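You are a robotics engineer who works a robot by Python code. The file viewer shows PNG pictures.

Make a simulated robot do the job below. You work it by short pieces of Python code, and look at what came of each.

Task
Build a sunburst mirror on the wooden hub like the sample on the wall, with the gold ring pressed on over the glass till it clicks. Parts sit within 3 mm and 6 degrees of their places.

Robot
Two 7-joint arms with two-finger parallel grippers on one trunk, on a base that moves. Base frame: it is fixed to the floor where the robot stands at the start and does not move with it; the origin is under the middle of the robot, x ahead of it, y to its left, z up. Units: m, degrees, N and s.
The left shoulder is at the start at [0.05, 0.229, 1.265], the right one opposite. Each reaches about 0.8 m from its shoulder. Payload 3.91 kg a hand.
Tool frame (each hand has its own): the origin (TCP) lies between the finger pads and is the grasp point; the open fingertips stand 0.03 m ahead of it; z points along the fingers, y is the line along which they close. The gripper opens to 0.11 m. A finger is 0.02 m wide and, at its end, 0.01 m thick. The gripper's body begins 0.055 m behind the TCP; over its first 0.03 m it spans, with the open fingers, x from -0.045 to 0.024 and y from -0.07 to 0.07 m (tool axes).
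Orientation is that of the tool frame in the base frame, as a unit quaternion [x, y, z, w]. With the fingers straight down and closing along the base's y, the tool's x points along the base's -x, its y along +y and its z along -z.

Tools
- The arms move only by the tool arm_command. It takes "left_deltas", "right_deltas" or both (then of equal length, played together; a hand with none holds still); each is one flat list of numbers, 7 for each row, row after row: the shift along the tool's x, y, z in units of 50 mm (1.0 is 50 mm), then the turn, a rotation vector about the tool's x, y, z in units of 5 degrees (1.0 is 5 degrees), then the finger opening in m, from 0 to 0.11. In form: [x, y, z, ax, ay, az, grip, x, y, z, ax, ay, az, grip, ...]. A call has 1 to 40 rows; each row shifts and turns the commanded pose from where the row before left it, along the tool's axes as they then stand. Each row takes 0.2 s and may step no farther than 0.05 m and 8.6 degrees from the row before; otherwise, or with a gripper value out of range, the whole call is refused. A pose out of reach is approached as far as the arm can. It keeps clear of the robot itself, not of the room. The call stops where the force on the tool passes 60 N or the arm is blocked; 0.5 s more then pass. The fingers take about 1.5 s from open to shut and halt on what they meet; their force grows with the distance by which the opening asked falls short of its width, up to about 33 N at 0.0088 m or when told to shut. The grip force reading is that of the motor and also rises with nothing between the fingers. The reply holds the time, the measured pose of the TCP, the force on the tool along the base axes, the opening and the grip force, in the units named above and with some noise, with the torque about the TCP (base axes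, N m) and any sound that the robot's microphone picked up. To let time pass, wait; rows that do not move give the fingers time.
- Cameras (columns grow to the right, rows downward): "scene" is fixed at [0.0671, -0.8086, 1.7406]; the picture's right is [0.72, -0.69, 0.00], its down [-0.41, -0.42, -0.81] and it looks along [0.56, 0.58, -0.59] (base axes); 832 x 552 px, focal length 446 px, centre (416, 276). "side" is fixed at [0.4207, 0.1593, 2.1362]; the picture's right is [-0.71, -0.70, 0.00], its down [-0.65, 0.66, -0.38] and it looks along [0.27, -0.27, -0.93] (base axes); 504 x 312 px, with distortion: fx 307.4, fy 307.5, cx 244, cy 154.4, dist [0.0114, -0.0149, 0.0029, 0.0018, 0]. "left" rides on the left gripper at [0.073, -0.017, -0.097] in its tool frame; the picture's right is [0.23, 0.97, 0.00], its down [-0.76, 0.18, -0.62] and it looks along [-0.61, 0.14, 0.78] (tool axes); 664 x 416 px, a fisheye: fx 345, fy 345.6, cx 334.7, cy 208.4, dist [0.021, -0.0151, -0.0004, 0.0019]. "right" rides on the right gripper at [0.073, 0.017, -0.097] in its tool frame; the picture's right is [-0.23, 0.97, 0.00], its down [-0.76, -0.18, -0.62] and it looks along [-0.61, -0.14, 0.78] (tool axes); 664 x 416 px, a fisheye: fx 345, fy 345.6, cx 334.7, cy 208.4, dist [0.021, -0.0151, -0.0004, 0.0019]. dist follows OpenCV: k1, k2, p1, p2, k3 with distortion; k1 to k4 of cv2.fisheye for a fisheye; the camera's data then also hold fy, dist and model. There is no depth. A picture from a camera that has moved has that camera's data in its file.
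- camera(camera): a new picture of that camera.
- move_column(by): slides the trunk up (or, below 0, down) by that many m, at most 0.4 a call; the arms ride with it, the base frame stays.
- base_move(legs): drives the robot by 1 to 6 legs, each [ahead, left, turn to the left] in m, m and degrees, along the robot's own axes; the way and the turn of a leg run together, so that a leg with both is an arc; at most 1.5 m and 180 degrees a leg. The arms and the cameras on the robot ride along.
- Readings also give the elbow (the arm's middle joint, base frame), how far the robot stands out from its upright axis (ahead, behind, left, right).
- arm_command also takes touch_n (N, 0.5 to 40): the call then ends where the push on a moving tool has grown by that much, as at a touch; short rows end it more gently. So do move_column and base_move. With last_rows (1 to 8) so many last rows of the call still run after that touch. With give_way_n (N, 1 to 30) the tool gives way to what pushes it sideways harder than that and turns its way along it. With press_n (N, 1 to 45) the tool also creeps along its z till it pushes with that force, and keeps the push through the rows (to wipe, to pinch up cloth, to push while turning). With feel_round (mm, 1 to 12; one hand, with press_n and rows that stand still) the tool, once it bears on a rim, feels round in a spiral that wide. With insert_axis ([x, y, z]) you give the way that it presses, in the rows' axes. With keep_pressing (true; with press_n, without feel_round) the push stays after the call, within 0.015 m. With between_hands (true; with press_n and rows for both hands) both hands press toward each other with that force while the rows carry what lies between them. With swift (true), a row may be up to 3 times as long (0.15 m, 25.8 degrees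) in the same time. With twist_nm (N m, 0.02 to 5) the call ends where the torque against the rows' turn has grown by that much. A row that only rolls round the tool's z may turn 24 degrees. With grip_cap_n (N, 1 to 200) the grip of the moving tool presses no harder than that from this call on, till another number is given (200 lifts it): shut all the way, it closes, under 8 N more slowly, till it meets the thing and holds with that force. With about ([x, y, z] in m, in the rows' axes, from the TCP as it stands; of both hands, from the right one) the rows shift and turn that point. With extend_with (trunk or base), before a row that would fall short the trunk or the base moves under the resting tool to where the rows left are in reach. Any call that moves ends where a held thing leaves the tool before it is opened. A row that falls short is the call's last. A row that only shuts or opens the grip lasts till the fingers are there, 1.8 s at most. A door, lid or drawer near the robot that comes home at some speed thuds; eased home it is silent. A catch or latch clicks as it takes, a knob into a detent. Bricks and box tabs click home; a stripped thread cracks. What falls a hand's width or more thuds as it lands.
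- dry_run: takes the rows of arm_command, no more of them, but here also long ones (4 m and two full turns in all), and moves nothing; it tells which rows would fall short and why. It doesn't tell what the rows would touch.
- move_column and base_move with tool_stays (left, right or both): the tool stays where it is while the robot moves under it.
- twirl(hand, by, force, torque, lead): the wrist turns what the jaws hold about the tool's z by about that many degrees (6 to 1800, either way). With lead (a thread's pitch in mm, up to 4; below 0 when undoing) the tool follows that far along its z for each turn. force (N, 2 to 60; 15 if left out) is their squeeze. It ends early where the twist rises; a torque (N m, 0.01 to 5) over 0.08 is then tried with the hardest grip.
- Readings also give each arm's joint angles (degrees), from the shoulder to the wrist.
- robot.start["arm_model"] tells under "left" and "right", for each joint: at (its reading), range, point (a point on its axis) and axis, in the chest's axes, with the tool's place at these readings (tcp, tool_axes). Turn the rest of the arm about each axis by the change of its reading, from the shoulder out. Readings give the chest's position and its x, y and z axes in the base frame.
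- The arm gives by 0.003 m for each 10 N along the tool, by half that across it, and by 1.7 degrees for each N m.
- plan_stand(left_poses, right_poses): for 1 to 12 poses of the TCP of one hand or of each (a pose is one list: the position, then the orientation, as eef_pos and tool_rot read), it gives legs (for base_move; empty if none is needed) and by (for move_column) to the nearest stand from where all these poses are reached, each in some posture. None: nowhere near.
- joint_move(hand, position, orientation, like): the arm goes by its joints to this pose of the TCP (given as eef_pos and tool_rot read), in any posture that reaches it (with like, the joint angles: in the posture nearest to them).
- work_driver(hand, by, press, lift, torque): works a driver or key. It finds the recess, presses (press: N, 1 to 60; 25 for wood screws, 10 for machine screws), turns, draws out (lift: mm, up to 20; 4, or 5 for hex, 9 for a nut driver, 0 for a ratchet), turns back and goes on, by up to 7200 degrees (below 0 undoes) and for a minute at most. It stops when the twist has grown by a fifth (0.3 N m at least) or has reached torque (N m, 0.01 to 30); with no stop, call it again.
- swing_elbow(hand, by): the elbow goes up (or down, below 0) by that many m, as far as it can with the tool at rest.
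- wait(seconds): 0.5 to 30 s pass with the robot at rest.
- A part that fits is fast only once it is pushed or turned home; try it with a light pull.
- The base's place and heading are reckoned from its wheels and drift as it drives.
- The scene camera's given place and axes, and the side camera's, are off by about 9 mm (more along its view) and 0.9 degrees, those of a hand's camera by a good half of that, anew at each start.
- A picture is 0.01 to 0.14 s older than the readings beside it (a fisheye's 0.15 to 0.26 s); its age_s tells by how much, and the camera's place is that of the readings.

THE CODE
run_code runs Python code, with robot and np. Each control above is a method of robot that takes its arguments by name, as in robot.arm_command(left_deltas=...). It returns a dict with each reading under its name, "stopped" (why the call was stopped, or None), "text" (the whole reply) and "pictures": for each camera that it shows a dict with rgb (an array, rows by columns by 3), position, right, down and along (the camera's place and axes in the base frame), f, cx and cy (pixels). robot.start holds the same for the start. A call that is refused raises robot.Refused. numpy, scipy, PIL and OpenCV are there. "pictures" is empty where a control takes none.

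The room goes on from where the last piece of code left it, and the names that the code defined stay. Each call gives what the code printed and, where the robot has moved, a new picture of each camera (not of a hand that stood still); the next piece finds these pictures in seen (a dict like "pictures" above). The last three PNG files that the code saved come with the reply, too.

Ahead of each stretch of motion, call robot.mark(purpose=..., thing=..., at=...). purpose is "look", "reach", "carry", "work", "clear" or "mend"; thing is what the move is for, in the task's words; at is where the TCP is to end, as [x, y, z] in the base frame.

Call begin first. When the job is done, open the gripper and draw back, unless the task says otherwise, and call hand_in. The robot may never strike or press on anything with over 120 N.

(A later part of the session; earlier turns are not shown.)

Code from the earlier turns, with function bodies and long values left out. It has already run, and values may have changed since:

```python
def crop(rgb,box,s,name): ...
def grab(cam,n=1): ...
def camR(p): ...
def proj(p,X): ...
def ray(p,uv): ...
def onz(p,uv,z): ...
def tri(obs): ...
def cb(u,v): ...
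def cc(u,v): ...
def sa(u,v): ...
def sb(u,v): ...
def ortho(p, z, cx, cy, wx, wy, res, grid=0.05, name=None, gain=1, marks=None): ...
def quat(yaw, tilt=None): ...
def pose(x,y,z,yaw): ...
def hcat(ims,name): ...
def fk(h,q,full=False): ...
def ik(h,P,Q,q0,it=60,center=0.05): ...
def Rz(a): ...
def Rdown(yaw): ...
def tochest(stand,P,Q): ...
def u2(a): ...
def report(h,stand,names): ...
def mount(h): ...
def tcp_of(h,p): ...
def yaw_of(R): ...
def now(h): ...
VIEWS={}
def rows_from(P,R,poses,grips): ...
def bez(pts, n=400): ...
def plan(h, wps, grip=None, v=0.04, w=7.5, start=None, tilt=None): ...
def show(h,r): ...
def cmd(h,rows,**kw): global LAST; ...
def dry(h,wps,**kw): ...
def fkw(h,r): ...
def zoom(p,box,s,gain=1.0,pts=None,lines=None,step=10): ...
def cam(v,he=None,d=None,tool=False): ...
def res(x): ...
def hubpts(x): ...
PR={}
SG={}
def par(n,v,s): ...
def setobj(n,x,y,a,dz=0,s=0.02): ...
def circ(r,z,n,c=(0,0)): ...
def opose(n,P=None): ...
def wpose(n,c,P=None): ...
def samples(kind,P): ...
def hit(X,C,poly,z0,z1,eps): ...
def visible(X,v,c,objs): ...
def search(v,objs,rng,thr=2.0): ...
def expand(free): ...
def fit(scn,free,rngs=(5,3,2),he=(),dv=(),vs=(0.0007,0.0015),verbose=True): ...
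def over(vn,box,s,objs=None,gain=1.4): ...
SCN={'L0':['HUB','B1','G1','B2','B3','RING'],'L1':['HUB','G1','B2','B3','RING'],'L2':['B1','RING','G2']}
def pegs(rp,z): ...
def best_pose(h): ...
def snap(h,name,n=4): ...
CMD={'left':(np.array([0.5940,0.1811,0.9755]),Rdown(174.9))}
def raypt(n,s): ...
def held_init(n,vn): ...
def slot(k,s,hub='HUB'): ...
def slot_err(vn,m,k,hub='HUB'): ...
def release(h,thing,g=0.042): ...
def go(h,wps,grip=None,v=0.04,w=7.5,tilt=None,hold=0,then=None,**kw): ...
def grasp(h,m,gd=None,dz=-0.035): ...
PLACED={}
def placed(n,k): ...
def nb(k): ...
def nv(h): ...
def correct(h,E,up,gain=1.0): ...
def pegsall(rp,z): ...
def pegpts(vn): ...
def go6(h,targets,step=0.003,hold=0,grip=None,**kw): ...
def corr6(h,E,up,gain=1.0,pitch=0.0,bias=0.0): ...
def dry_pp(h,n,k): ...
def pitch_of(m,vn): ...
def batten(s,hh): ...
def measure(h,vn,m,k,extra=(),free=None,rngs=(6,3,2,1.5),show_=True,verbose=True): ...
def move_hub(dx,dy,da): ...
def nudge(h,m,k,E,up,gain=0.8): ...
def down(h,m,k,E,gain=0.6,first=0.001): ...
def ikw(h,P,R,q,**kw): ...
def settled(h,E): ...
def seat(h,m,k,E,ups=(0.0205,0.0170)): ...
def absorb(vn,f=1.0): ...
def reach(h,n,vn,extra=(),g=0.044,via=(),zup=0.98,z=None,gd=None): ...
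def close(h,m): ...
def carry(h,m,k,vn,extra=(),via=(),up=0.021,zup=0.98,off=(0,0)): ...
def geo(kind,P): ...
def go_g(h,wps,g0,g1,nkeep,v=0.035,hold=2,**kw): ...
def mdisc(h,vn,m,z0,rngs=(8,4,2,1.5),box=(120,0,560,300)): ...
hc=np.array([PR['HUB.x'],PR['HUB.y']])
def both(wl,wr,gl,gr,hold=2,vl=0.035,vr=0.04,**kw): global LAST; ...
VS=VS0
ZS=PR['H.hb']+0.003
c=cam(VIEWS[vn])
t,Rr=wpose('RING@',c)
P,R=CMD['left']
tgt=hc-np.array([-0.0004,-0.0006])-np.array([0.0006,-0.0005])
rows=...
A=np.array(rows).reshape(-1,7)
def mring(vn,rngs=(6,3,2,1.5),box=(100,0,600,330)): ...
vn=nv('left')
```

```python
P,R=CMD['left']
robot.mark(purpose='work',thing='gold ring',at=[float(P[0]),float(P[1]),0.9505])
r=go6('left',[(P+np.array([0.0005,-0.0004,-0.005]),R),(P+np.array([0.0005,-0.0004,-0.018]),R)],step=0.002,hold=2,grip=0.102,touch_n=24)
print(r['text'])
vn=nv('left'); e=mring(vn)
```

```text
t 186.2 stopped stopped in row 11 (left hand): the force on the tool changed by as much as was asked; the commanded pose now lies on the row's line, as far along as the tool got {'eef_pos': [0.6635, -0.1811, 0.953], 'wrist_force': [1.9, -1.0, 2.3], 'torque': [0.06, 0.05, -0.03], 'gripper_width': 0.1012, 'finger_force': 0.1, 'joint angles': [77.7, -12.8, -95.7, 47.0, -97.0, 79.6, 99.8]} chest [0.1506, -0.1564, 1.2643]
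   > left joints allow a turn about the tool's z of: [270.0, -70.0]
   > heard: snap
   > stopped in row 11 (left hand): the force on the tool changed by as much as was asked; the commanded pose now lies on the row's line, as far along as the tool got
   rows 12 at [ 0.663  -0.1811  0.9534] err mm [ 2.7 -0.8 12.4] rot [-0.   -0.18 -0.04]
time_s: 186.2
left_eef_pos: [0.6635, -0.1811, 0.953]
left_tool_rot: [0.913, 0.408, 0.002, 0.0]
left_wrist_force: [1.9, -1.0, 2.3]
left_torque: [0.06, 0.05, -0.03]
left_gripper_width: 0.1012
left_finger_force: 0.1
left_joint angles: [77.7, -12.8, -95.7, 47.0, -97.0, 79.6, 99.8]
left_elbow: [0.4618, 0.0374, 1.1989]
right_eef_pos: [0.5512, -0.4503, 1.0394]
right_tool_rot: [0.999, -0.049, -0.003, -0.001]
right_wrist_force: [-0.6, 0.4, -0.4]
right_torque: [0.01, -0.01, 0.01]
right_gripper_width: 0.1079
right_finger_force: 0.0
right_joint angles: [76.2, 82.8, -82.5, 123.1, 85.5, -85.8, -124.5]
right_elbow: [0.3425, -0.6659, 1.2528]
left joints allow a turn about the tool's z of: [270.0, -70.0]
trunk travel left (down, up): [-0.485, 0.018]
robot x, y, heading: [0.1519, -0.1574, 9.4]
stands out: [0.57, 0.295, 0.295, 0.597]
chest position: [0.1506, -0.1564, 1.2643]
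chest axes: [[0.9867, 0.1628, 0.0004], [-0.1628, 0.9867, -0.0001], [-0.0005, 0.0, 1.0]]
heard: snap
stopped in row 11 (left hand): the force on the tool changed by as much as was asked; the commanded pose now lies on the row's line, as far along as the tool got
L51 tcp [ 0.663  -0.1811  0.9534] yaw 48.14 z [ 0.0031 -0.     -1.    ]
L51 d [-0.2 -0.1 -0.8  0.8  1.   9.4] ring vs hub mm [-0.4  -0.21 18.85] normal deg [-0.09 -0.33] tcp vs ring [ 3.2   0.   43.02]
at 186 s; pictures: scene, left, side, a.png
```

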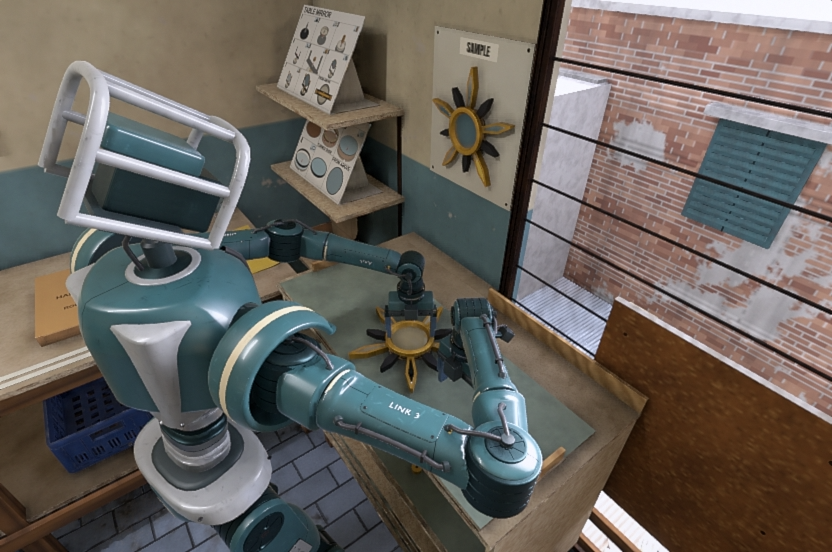

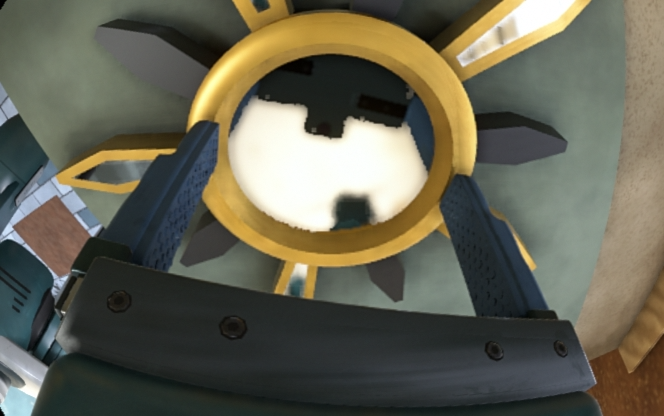

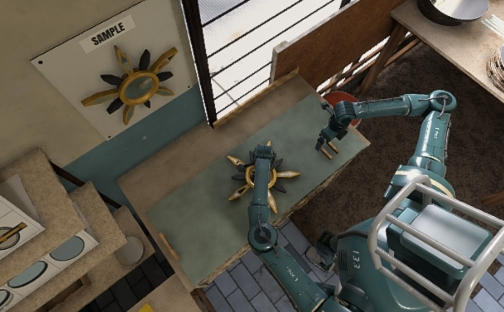

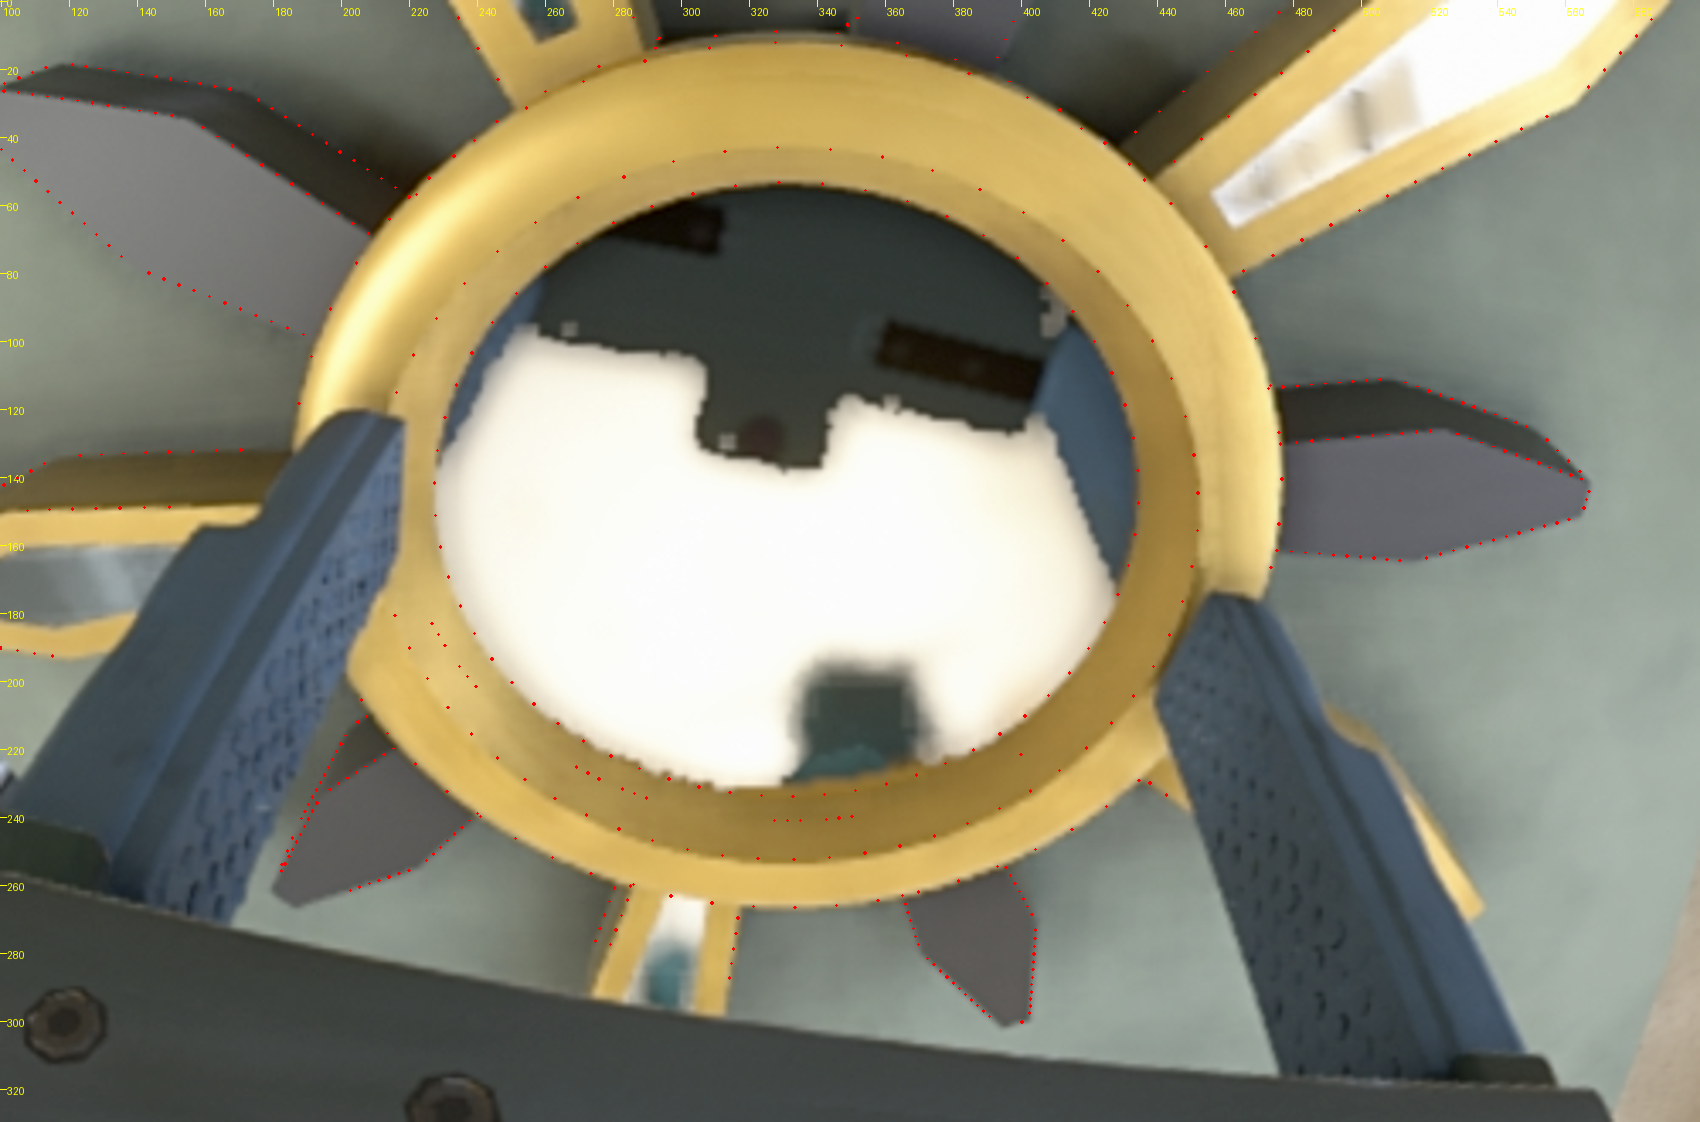

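```python
P,R=CMD['left']; print(P)
g2=np.array([0.6188,-0.1440])
robot.mark(purpose='reach',thing='gold ring',at=[float(g2[0]),float(g2[1]),0.9445])
r=go_g('left',[(P[0],P[1],0.966,None),(g2[0],g2[1],0.966,None),(g2[0],g2[1],0.956,None)],0.102,0.030,1,v=0.014,hold=2)
vn=nv('left'); e=mring(vn,box=(130,0,664,330))
print('tcp vs ring in tool axes',(CMD['left'][1].T@e*1000).round(2))
```

```text
[ 0.6603 -0.1802  0.9534]
t 188.4 stopped None {'eef_pos': [0.6211, -0.1462, 0.9565], 'wrist_force': [0.0, -0.2, 0.8], 'torque': [-0.01, 0.0, 0.01], 'gripper_width': 0.0306, 'finger_force': 0.1, 'joint angles': [78.6, -0.2, -96.8, 70.0, -98.7, 79.8, 110.5]} chest [0.1511, -0.1565, 1.2647]
   > left_mean force: [0.37, 0.34, 0.04]
   > right_mean force: [-0.1, 0.0, 0.2]
   > left joints allow a turn about the tool's z of: [280.0, -60.0]
   rows 9 at [ 0.621  -0.1459  0.9559] err mm [ 2.2 -1.9 -0.1] rot [-0.04 -0.15  0.  ]
L52 tcp [ 0.621  -0.1459  0.9559] yaw 48.18 z [ 0.0026 -0.0007 -1.    ]
L52 d [ 0.  -0.1 -1.2  0.1  0.2  9.5] ring vs hub mm [-0.08 -0.28 18.65] normal deg [-0.09 -0.14] tcp vs ring [-38.96  35.29  45.29]
tcp vs ring in tool axes [  0.31 -52.57 -45.29]
at 188 s; pictures: scene, left, side, a.png
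```

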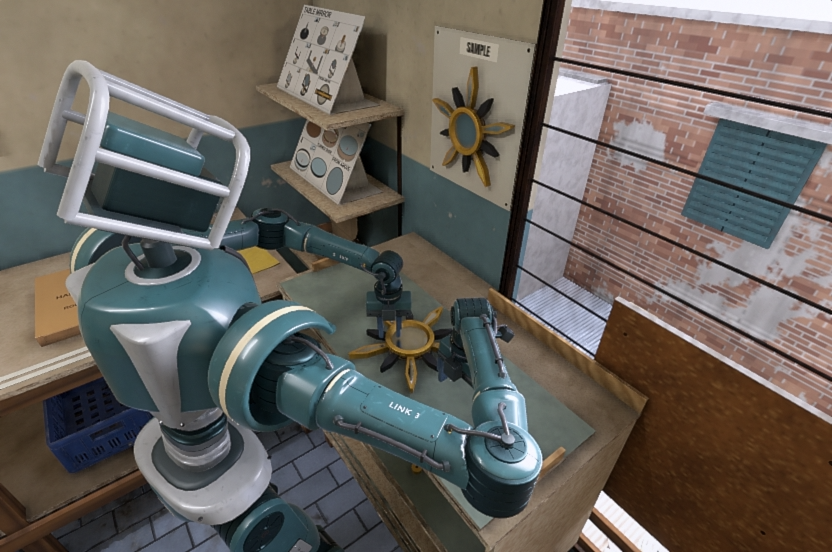

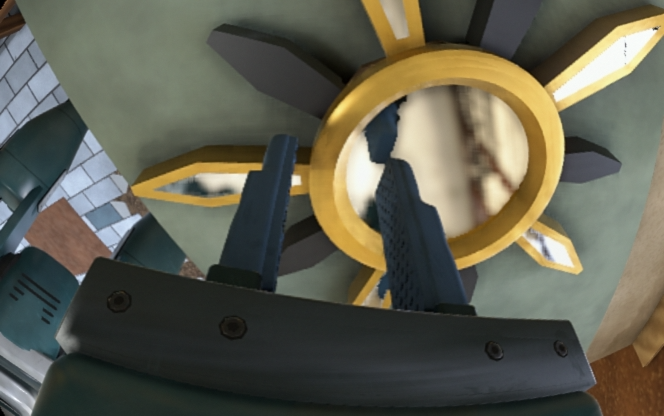

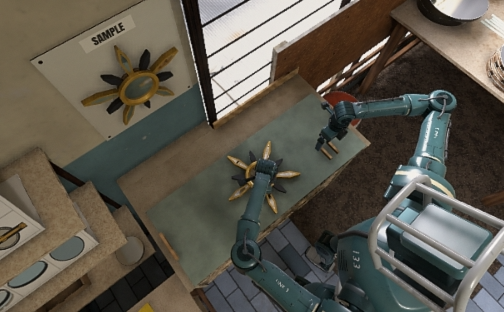

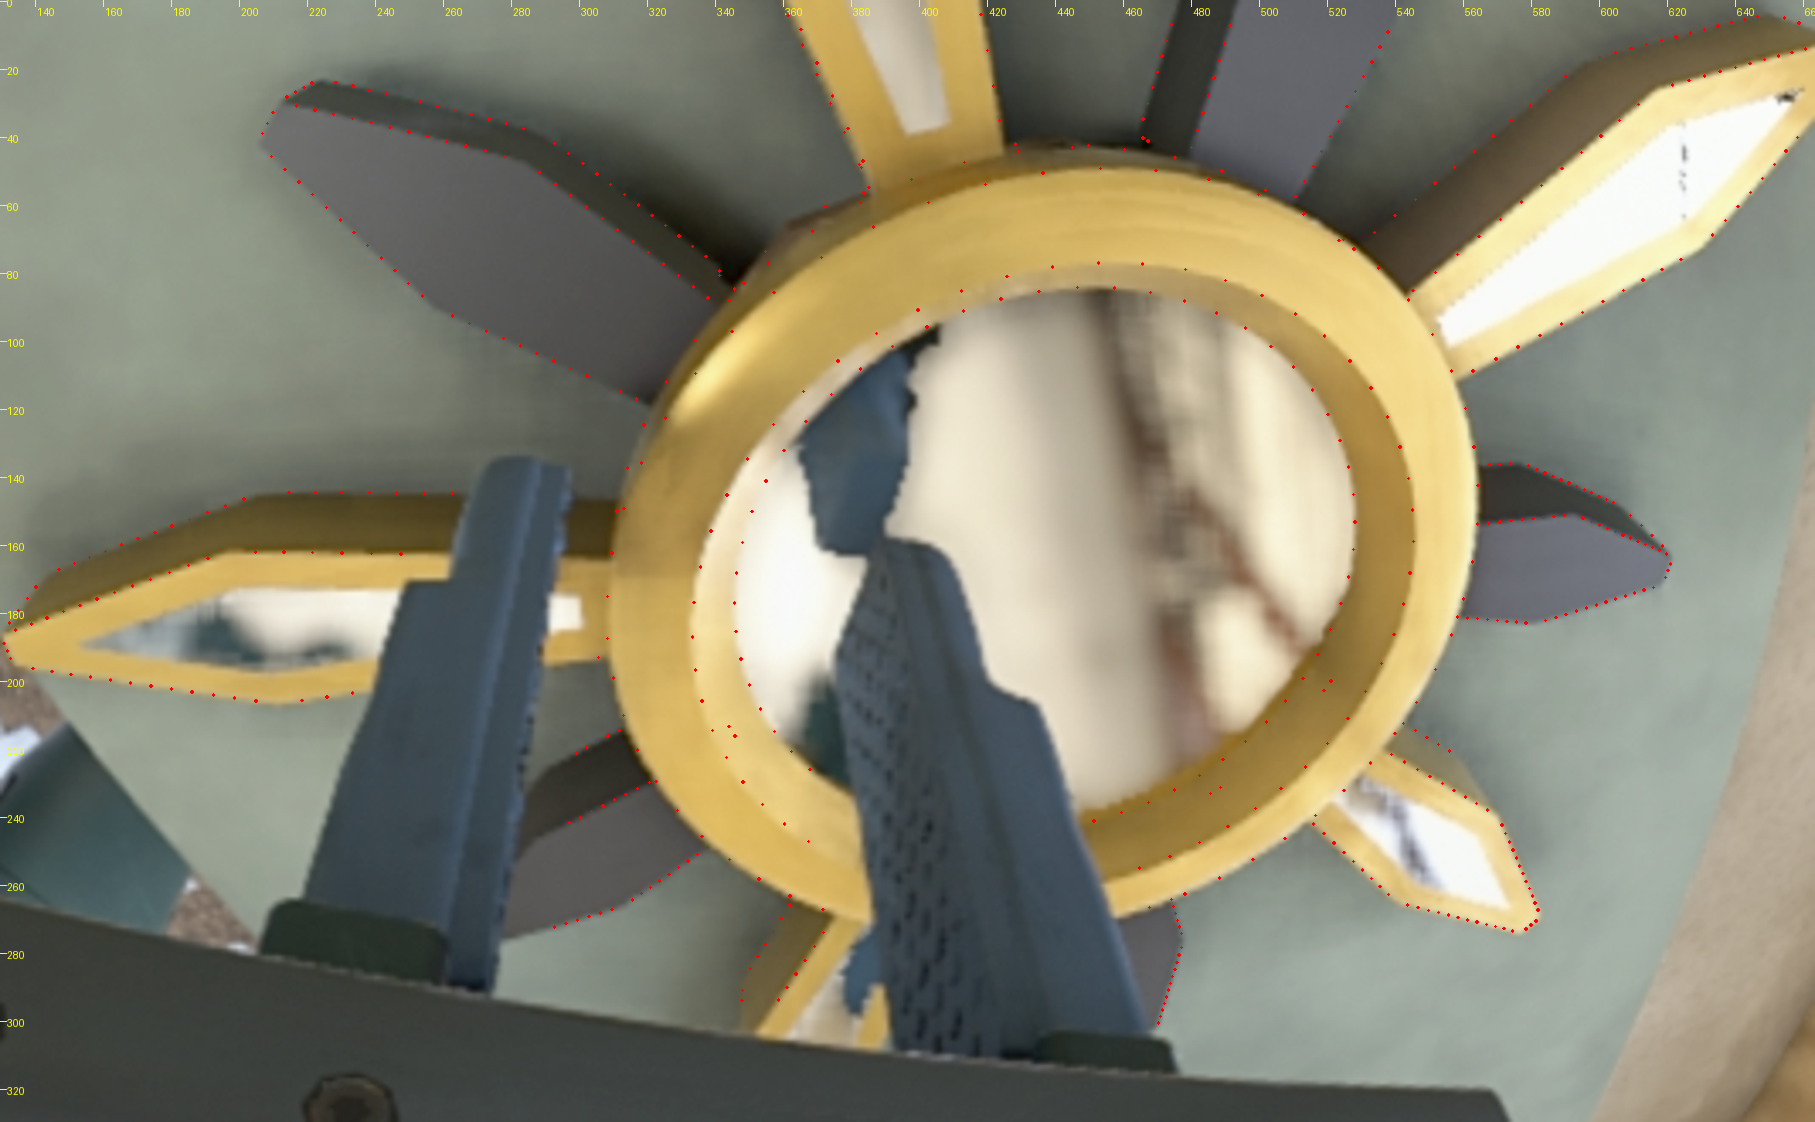

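```python
P,R=CMD['left']
r=go6('left',[(P-R[:,1]*0.0021+np.array([0,0,-0.0117]),R)],step=0.003,hold=2,touch_n=3)
vn=nv('left'); e=mring(vn,box=(130,0,664,330))
print('tcp vs ring in tool axes',(CMD['left'][1].T@e*1000).round(2))
```

```text
t 189.8 stopped None {'eef_pos': [0.6202, -0.1444, 0.9448], 'wrist_force': [-0.7, 0.0, -0.6], 'torque': [0.0, 0.04, 0.01], 'gripper_width': 0.0306, 'finger_force': 0.2, 'joint angles': [77.6, -0.2, -97.5, 69.7, -99.4, 78.8, 110.4]} chest [0.1511, -0.1565, 1.2647]
   > left_mean force: [0.04, 0.48, -0.25]
   > right_mean force: [0.29, 0.52, -0.24]
   > left joints allow a turn about the tool's z of: [280.0, -60.0]
   rows 6 at [ 0.6198 -0.1446  0.9447] err mm [ 2.6 -2.   0.4] rot [ 0.03 -0.19 -0.03]
L53 tcp [ 0.6198 -0.1446  0.9447] yaw 48.15 z [ 0.0032  0.0005 -1.    ]
L53 d [-0.4 -0.3 -1.3 -0.3  0.7 10.8] ring vs hub mm [-0.09 -0.19 18.73] normal deg [-0.17 -0.26] tcp vs ring [-40.47  36.28  33.92]
tcp vs ring in tool axes [  0.05 -54.35 -33.92]
at 190 s; pictures: scene, left, side, a.png
```

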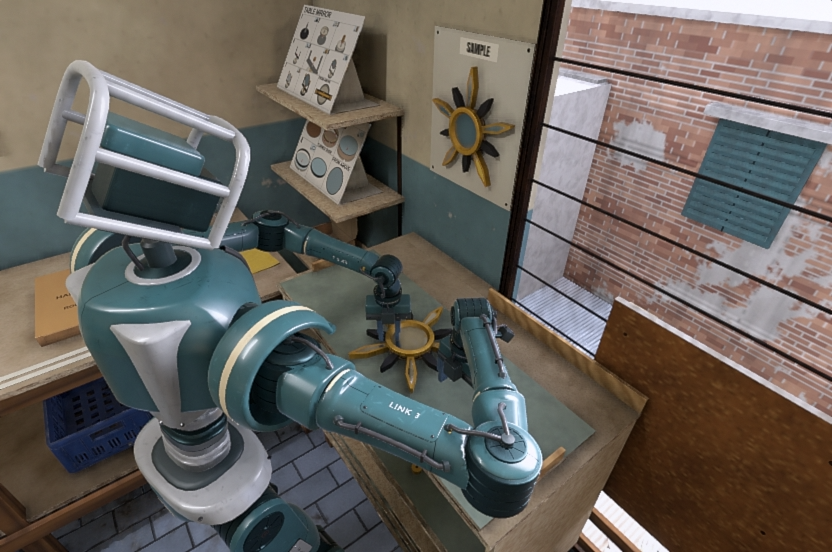

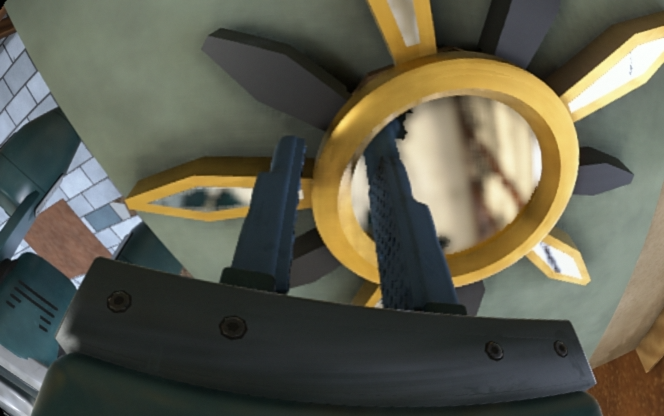

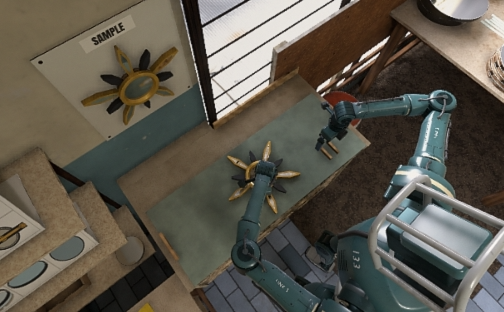

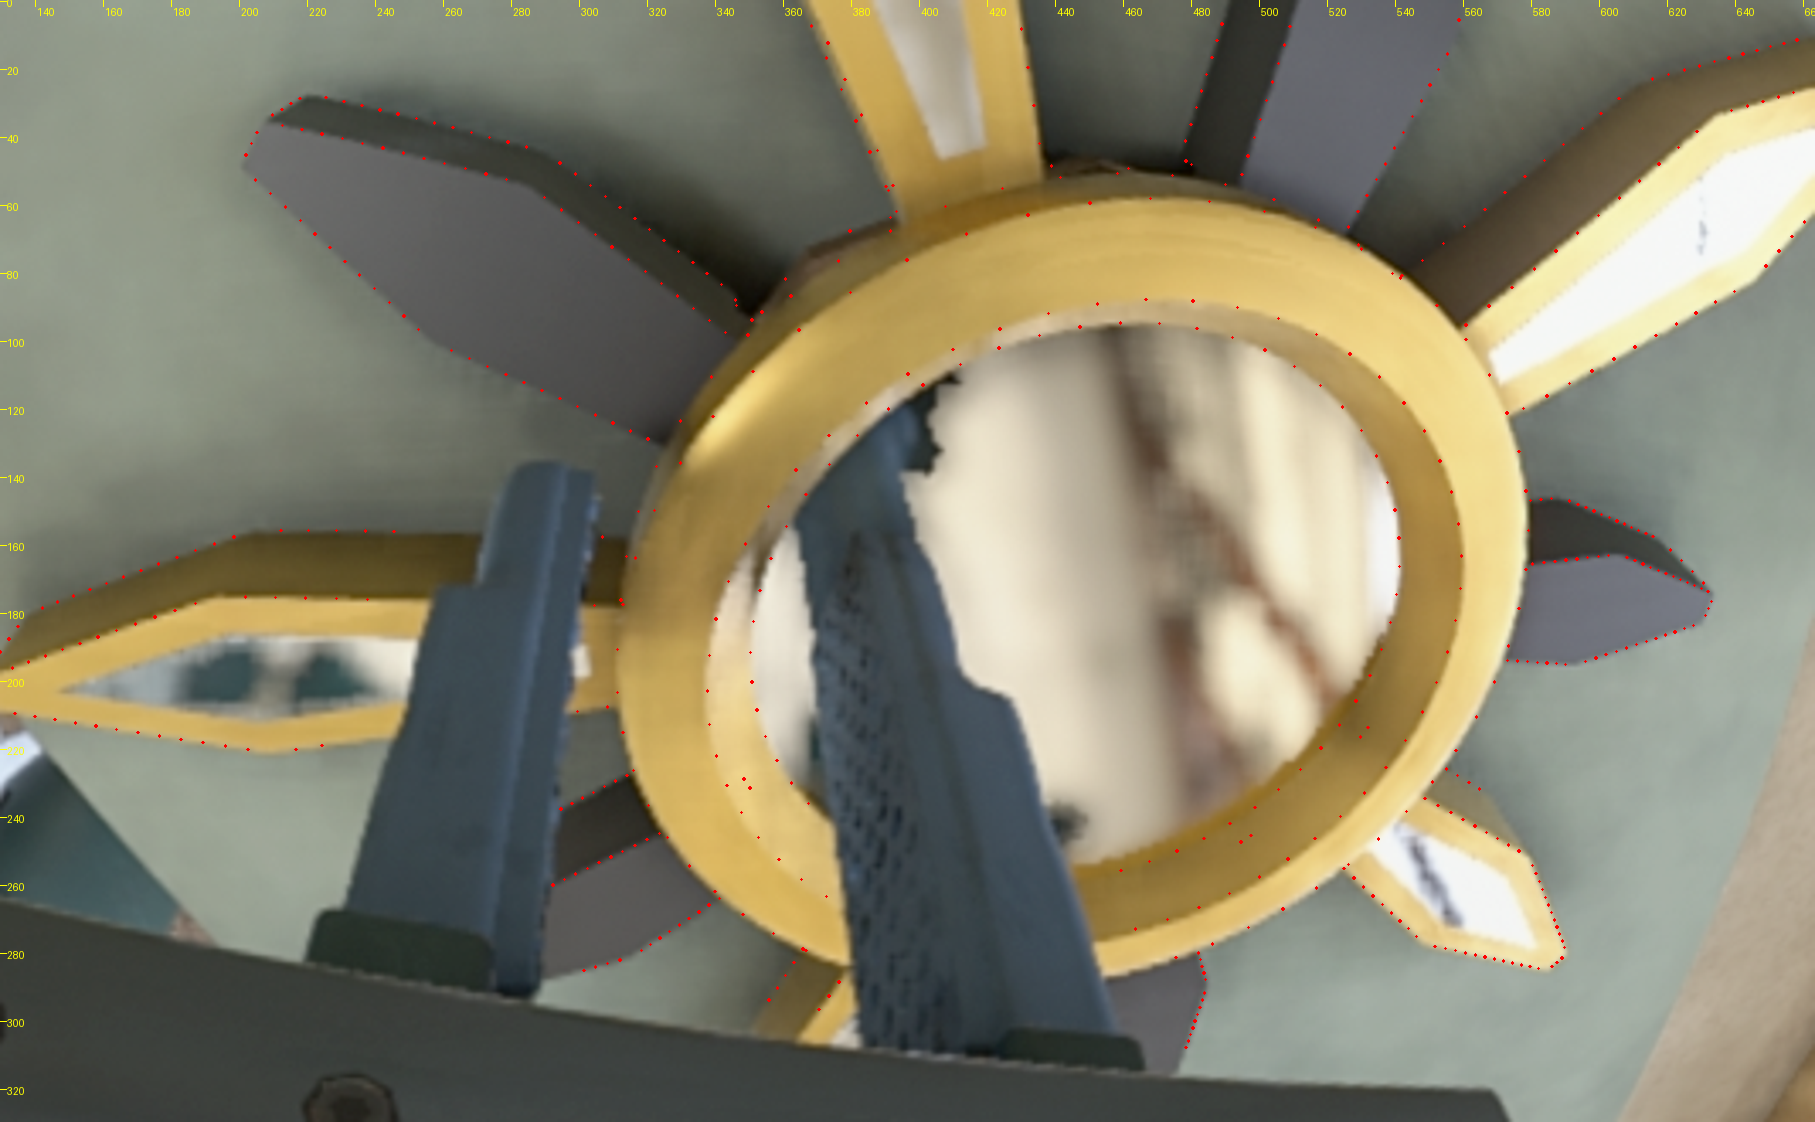

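```python
P,R=CMD['left']
robot.mark(purpose='work',thing='gold ring',at=[0.6195,-0.1443,0.9475])
r=cmd('left',[0,0,0,0,0,0,0.0],grip_cap_n=16)
va=nv('left'); e=mring(va,box=(130,0,664,330)); print((R.T@e*1000).round(2))
import shutil; shutil.copy('a.png','b.png')
if 0.014<r['left_gripper_width']<0.021:
    r=go6('left',[(P+np.array([0,0,0.0035]),R)],step=0.0012,hold=4,touch_n=4)
    vb=nv('left'); e=mring(vb,box=(130,0,664,330)); print((R.T@e*1000).round(2))
```

```text
t 191.0 stopped None {'eef_pos': [0.6198, -0.1439, 0.9444], 'wrist_force': [-1.7, 1.7, 0.0], 'torque': [0.01, -0.02, -0.09], 'gripper_width': 0.0167, 'finger_force': 14.4, 'joint angles': [77.6, -0.2, -97.5, 69.7, -99.4, 78.9, 110.3]} chest [0.1508, -0.1563, 1.2647]
   > left_mean force: [-1.09, 0.5, 0.12]
   > right_mean force: [0.06, -0.14, -0.04]
   > left joints allow a turn about the tool's z of: [280.0, -60.0]
L54 tcp [ 0.6189 -0.144   0.9447] yaw 48.04 z [ 0.0021  0.0023 -1.    ]
L54 d [-0.2 -0.4 -1.3 -0.8  0.6 11.3] ring vs hub mm [ 0.08 -0.26 18.81] normal deg [-0.03 -0.24] tcp vs ring [-41.39  36.8   33.83]
[ -0.18 -55.38 -33.83]
t 192.6 stopped None {'eef_pos': [0.6192, -0.1433, 0.9463], 'wrist_force': [-1.7, 0.2, -0.9], 'torque': [-0.09, -0.05, -0.05], 'gripper_width': 0.0163, 'finger_force': 16.0, 'joint angles': [77.8, 0.2, -97.3, 70.2, -99.2, 78.9, 110.2]} chest [0.1509, -0.1564, 1.2647]
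   > left_mean force: [-1.5, -0.65, -1.68]
   > right_mean force: [0.17, 0.01, 0.19]
   > left joints allow a turn about the tool's z of: [280.0, -60.0]
   rows 7 at [ 0.6191 -0.1438  0.9471] err mm [ 1.9 -1.2 -0.7] rot [-0.2  -0.16 -0.25]
L55 tcp [ 0.6191 -0.1438  0.9471] yaw 47.93 z [ 0.0028 -0.0035 -1.    ]
L55 d [-0.1  0.1 -1.6 -2.5 -2.3  8.3] ring vs hub mm [ 0.42  0.09 19.67] normal deg [ 0.92 -0.86] tcp vs ring [-41.42  37.17  35.1 ]
[  0.08 -55.65 -35.1 ]
at 193 s; pictures: scene, left, side, b.png, a.png
```

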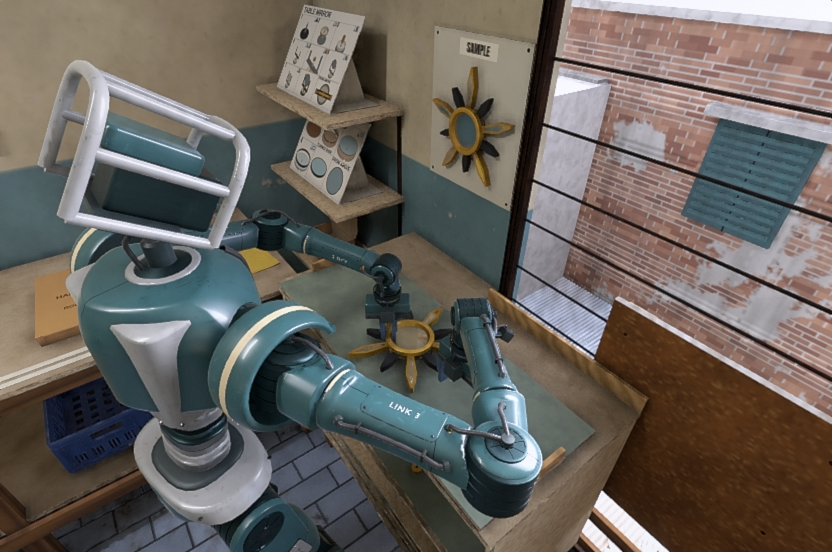

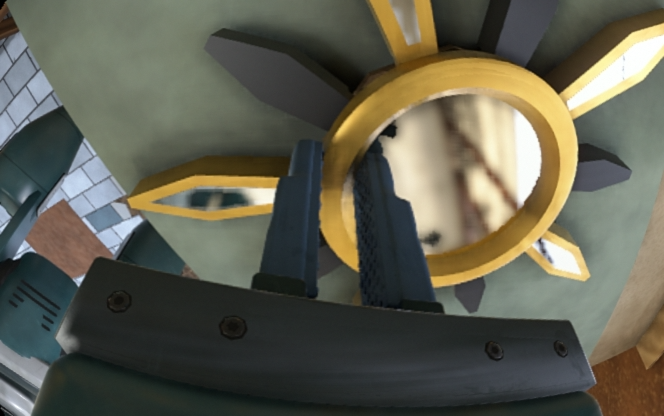

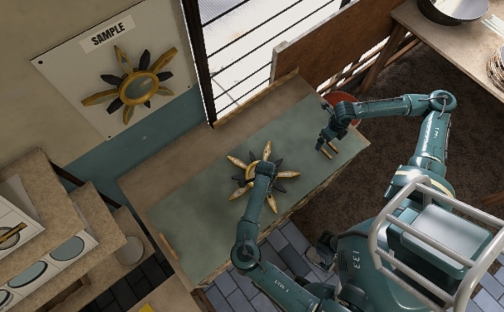

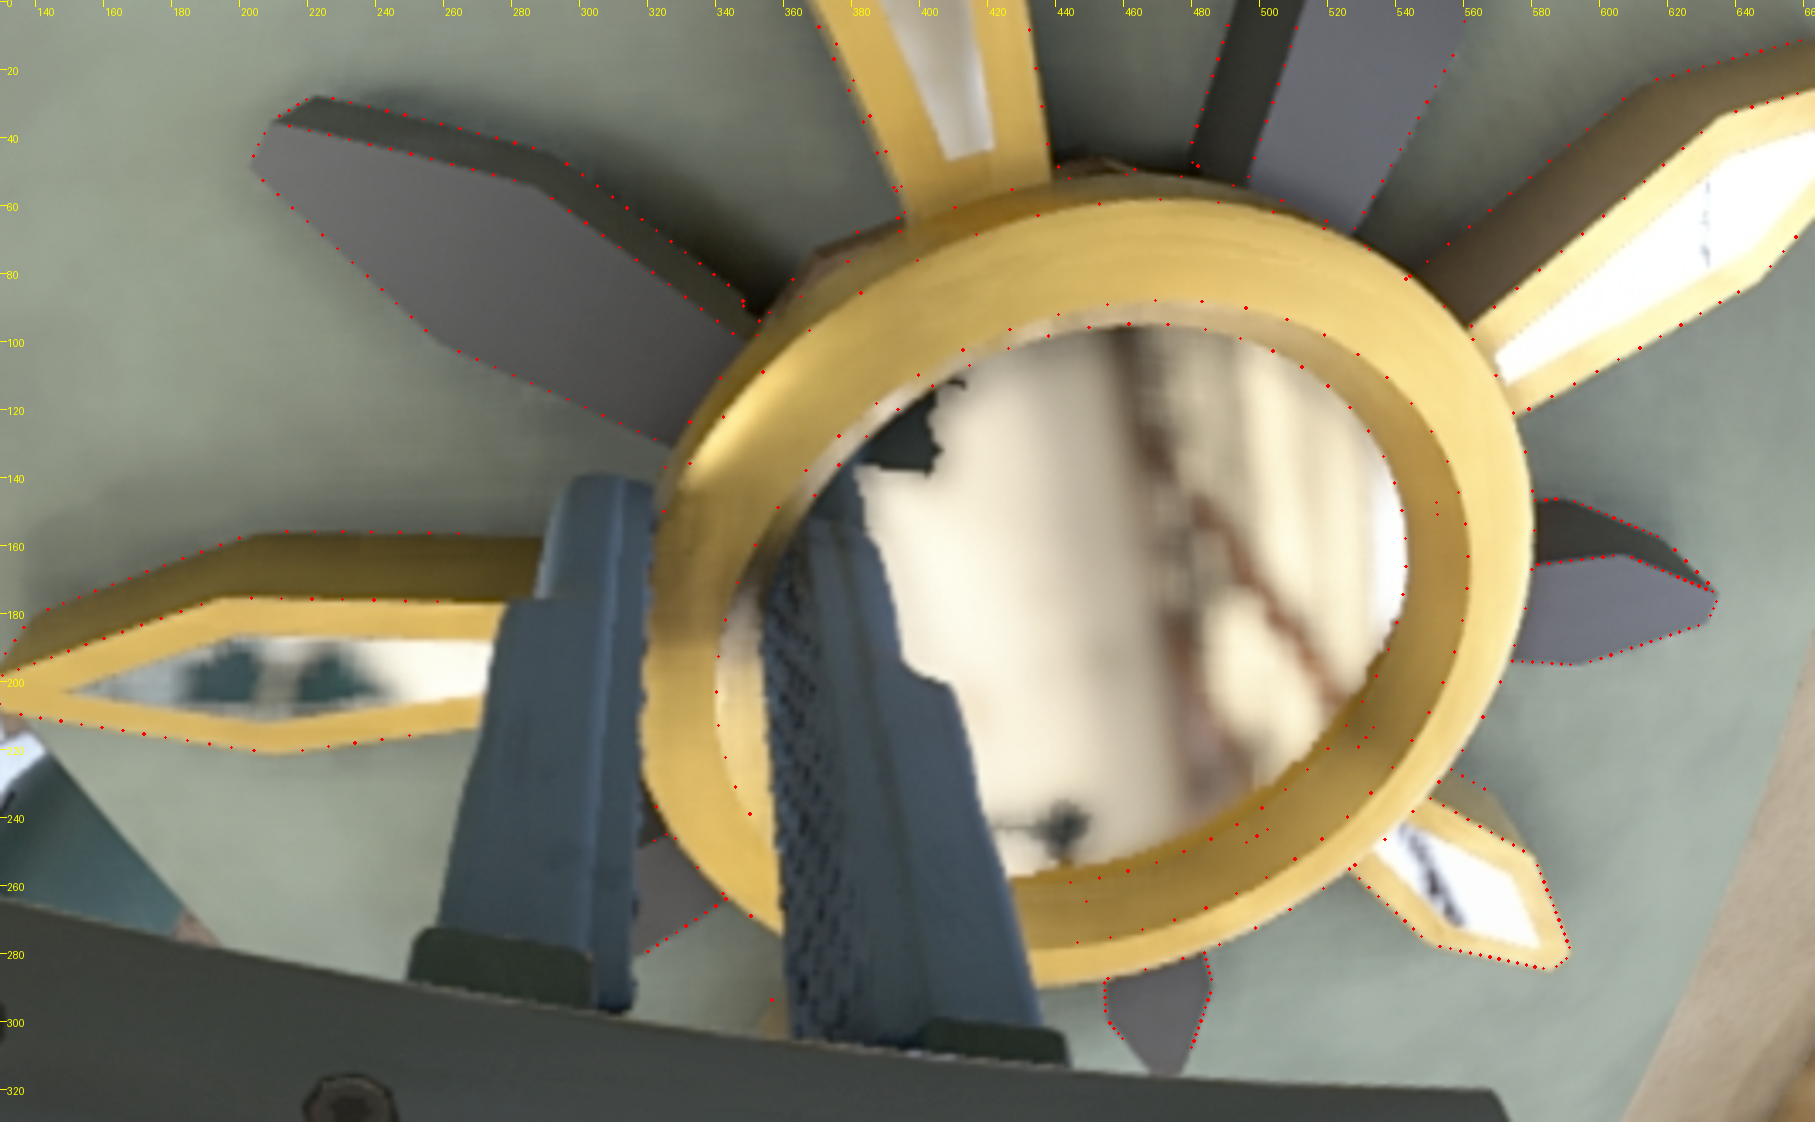

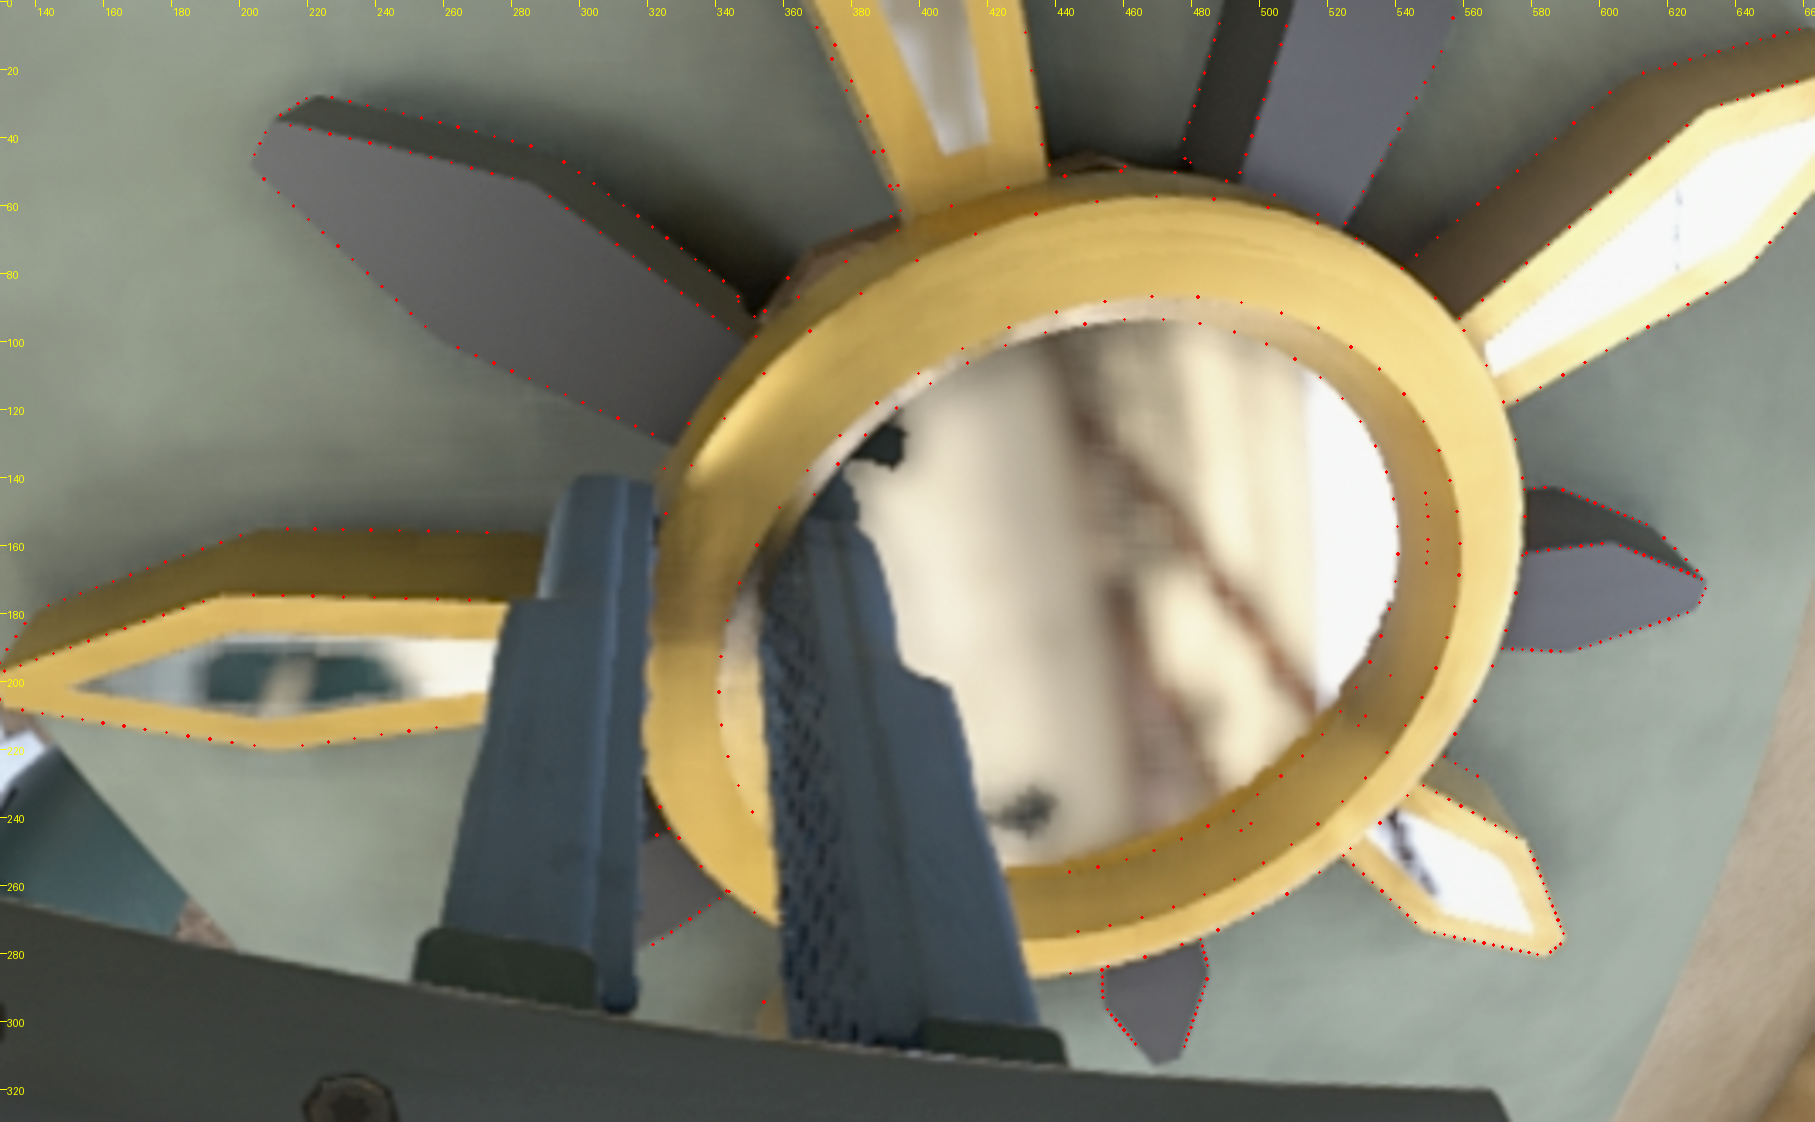

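```python
r=go6('left',[(P+np.array([0,0,0.0002]),R)],step=0.0017,hold=1)
robot.mark(purpose='clear',thing='gold ring',at=[0.52,0.08,1.04])
r=cmd('left',[0,0,0,0,0,0,0.032])
vc=nv('left'); e=mring(vc,box=(130,0,664,330))
wps=[(P[0],P[1],1.02,None),(0.52,0.08,1.04,None)]
d=dry('left',wps,start=CMD['left'])
if 'every row is in reach' in d['text']:
    r=go_g('left',wps,0.032,0.09,2,v=0.035,hold=1)
```

```text
t 193.5 stopped None {'eef_pos': [0.6182, -0.1447, 0.9447], 'wrist_force': [-3.4, 2.0, 2.0], 'torque': [0.02, -0.1, -0.05], 'gripper_width': 0.0165, 'finger_force': 16.0, 'joint angles': [77.7, 0.2, -97.5, 70.2, -99.5, 78.7, 110.3]} chest [0.1506, -0.1563, 1.2647]
   > left joints allow a turn about the tool's z of: [280.0, -60.0]
   rows 3 at [ 0.6186 -0.1434  0.9455] err mm [ 1.3 -0.8  1. ] rot [-0.1  -0.36 -0.27]
t 194.5 stopped None {'eef_pos': [0.6183, -0.1445, 0.9446], 'wrist_force': [0.2, 0.5, 0.4], 'torque': [0.03, 0.02, -0.02], 'gripper_width': 0.032, 'finger_force': 0.0, 'joint angles': [77.7, 0.3, -97.5, 70.5, -99.6, 78.6, 110.5]} chest [0.1511, -0.1565, 1.2647]
   > left_mean force: [-0.63, -0.1, 0.37]
   > right_mean force: [0.04, -0.21, 0.18]
   > left joints allow a turn about the tool's z of: [280.0, -60.0]
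L56 tcp [ 0.6189 -0.1436  0.9453] yaw 47.91 z [ 0.0078 -0.0028 -1.    ]
L56 d [-0.1 -0.4 -1.1 -0.5  0.   9.6] ring vs hub mm [ 0.1  -0.23 18.73] normal deg [-0.09 -0.25] tcp vs ring [-41.4   37.23  34.73]
6 every row is in reach
t 197.1 stopped None {'eef_pos': [0.5232, 0.077, 1.0375], 'wrist_force': [0.0, -0.4, 0.6], 'torque': [0.0, 0.03, 0.0], 'gripper_width': 0.09, 'finger_force': 0.0, 'joint angles': [85.9, 47.0, -92.2, 115.4, -95.2, 86.2, 107.5]} chest [0.151, -0.1564, 1.2647]
   > left joints allow a turn about the tool's z of: [280.0, -60.0]
   rows 12 at [0.5226 0.0774 1.0378] err mm [ 2.6 -2.6 -2.2] rot [-0.03 -0.48  0.09]
at 197 s; pictures: scene, left, side, a.png
```

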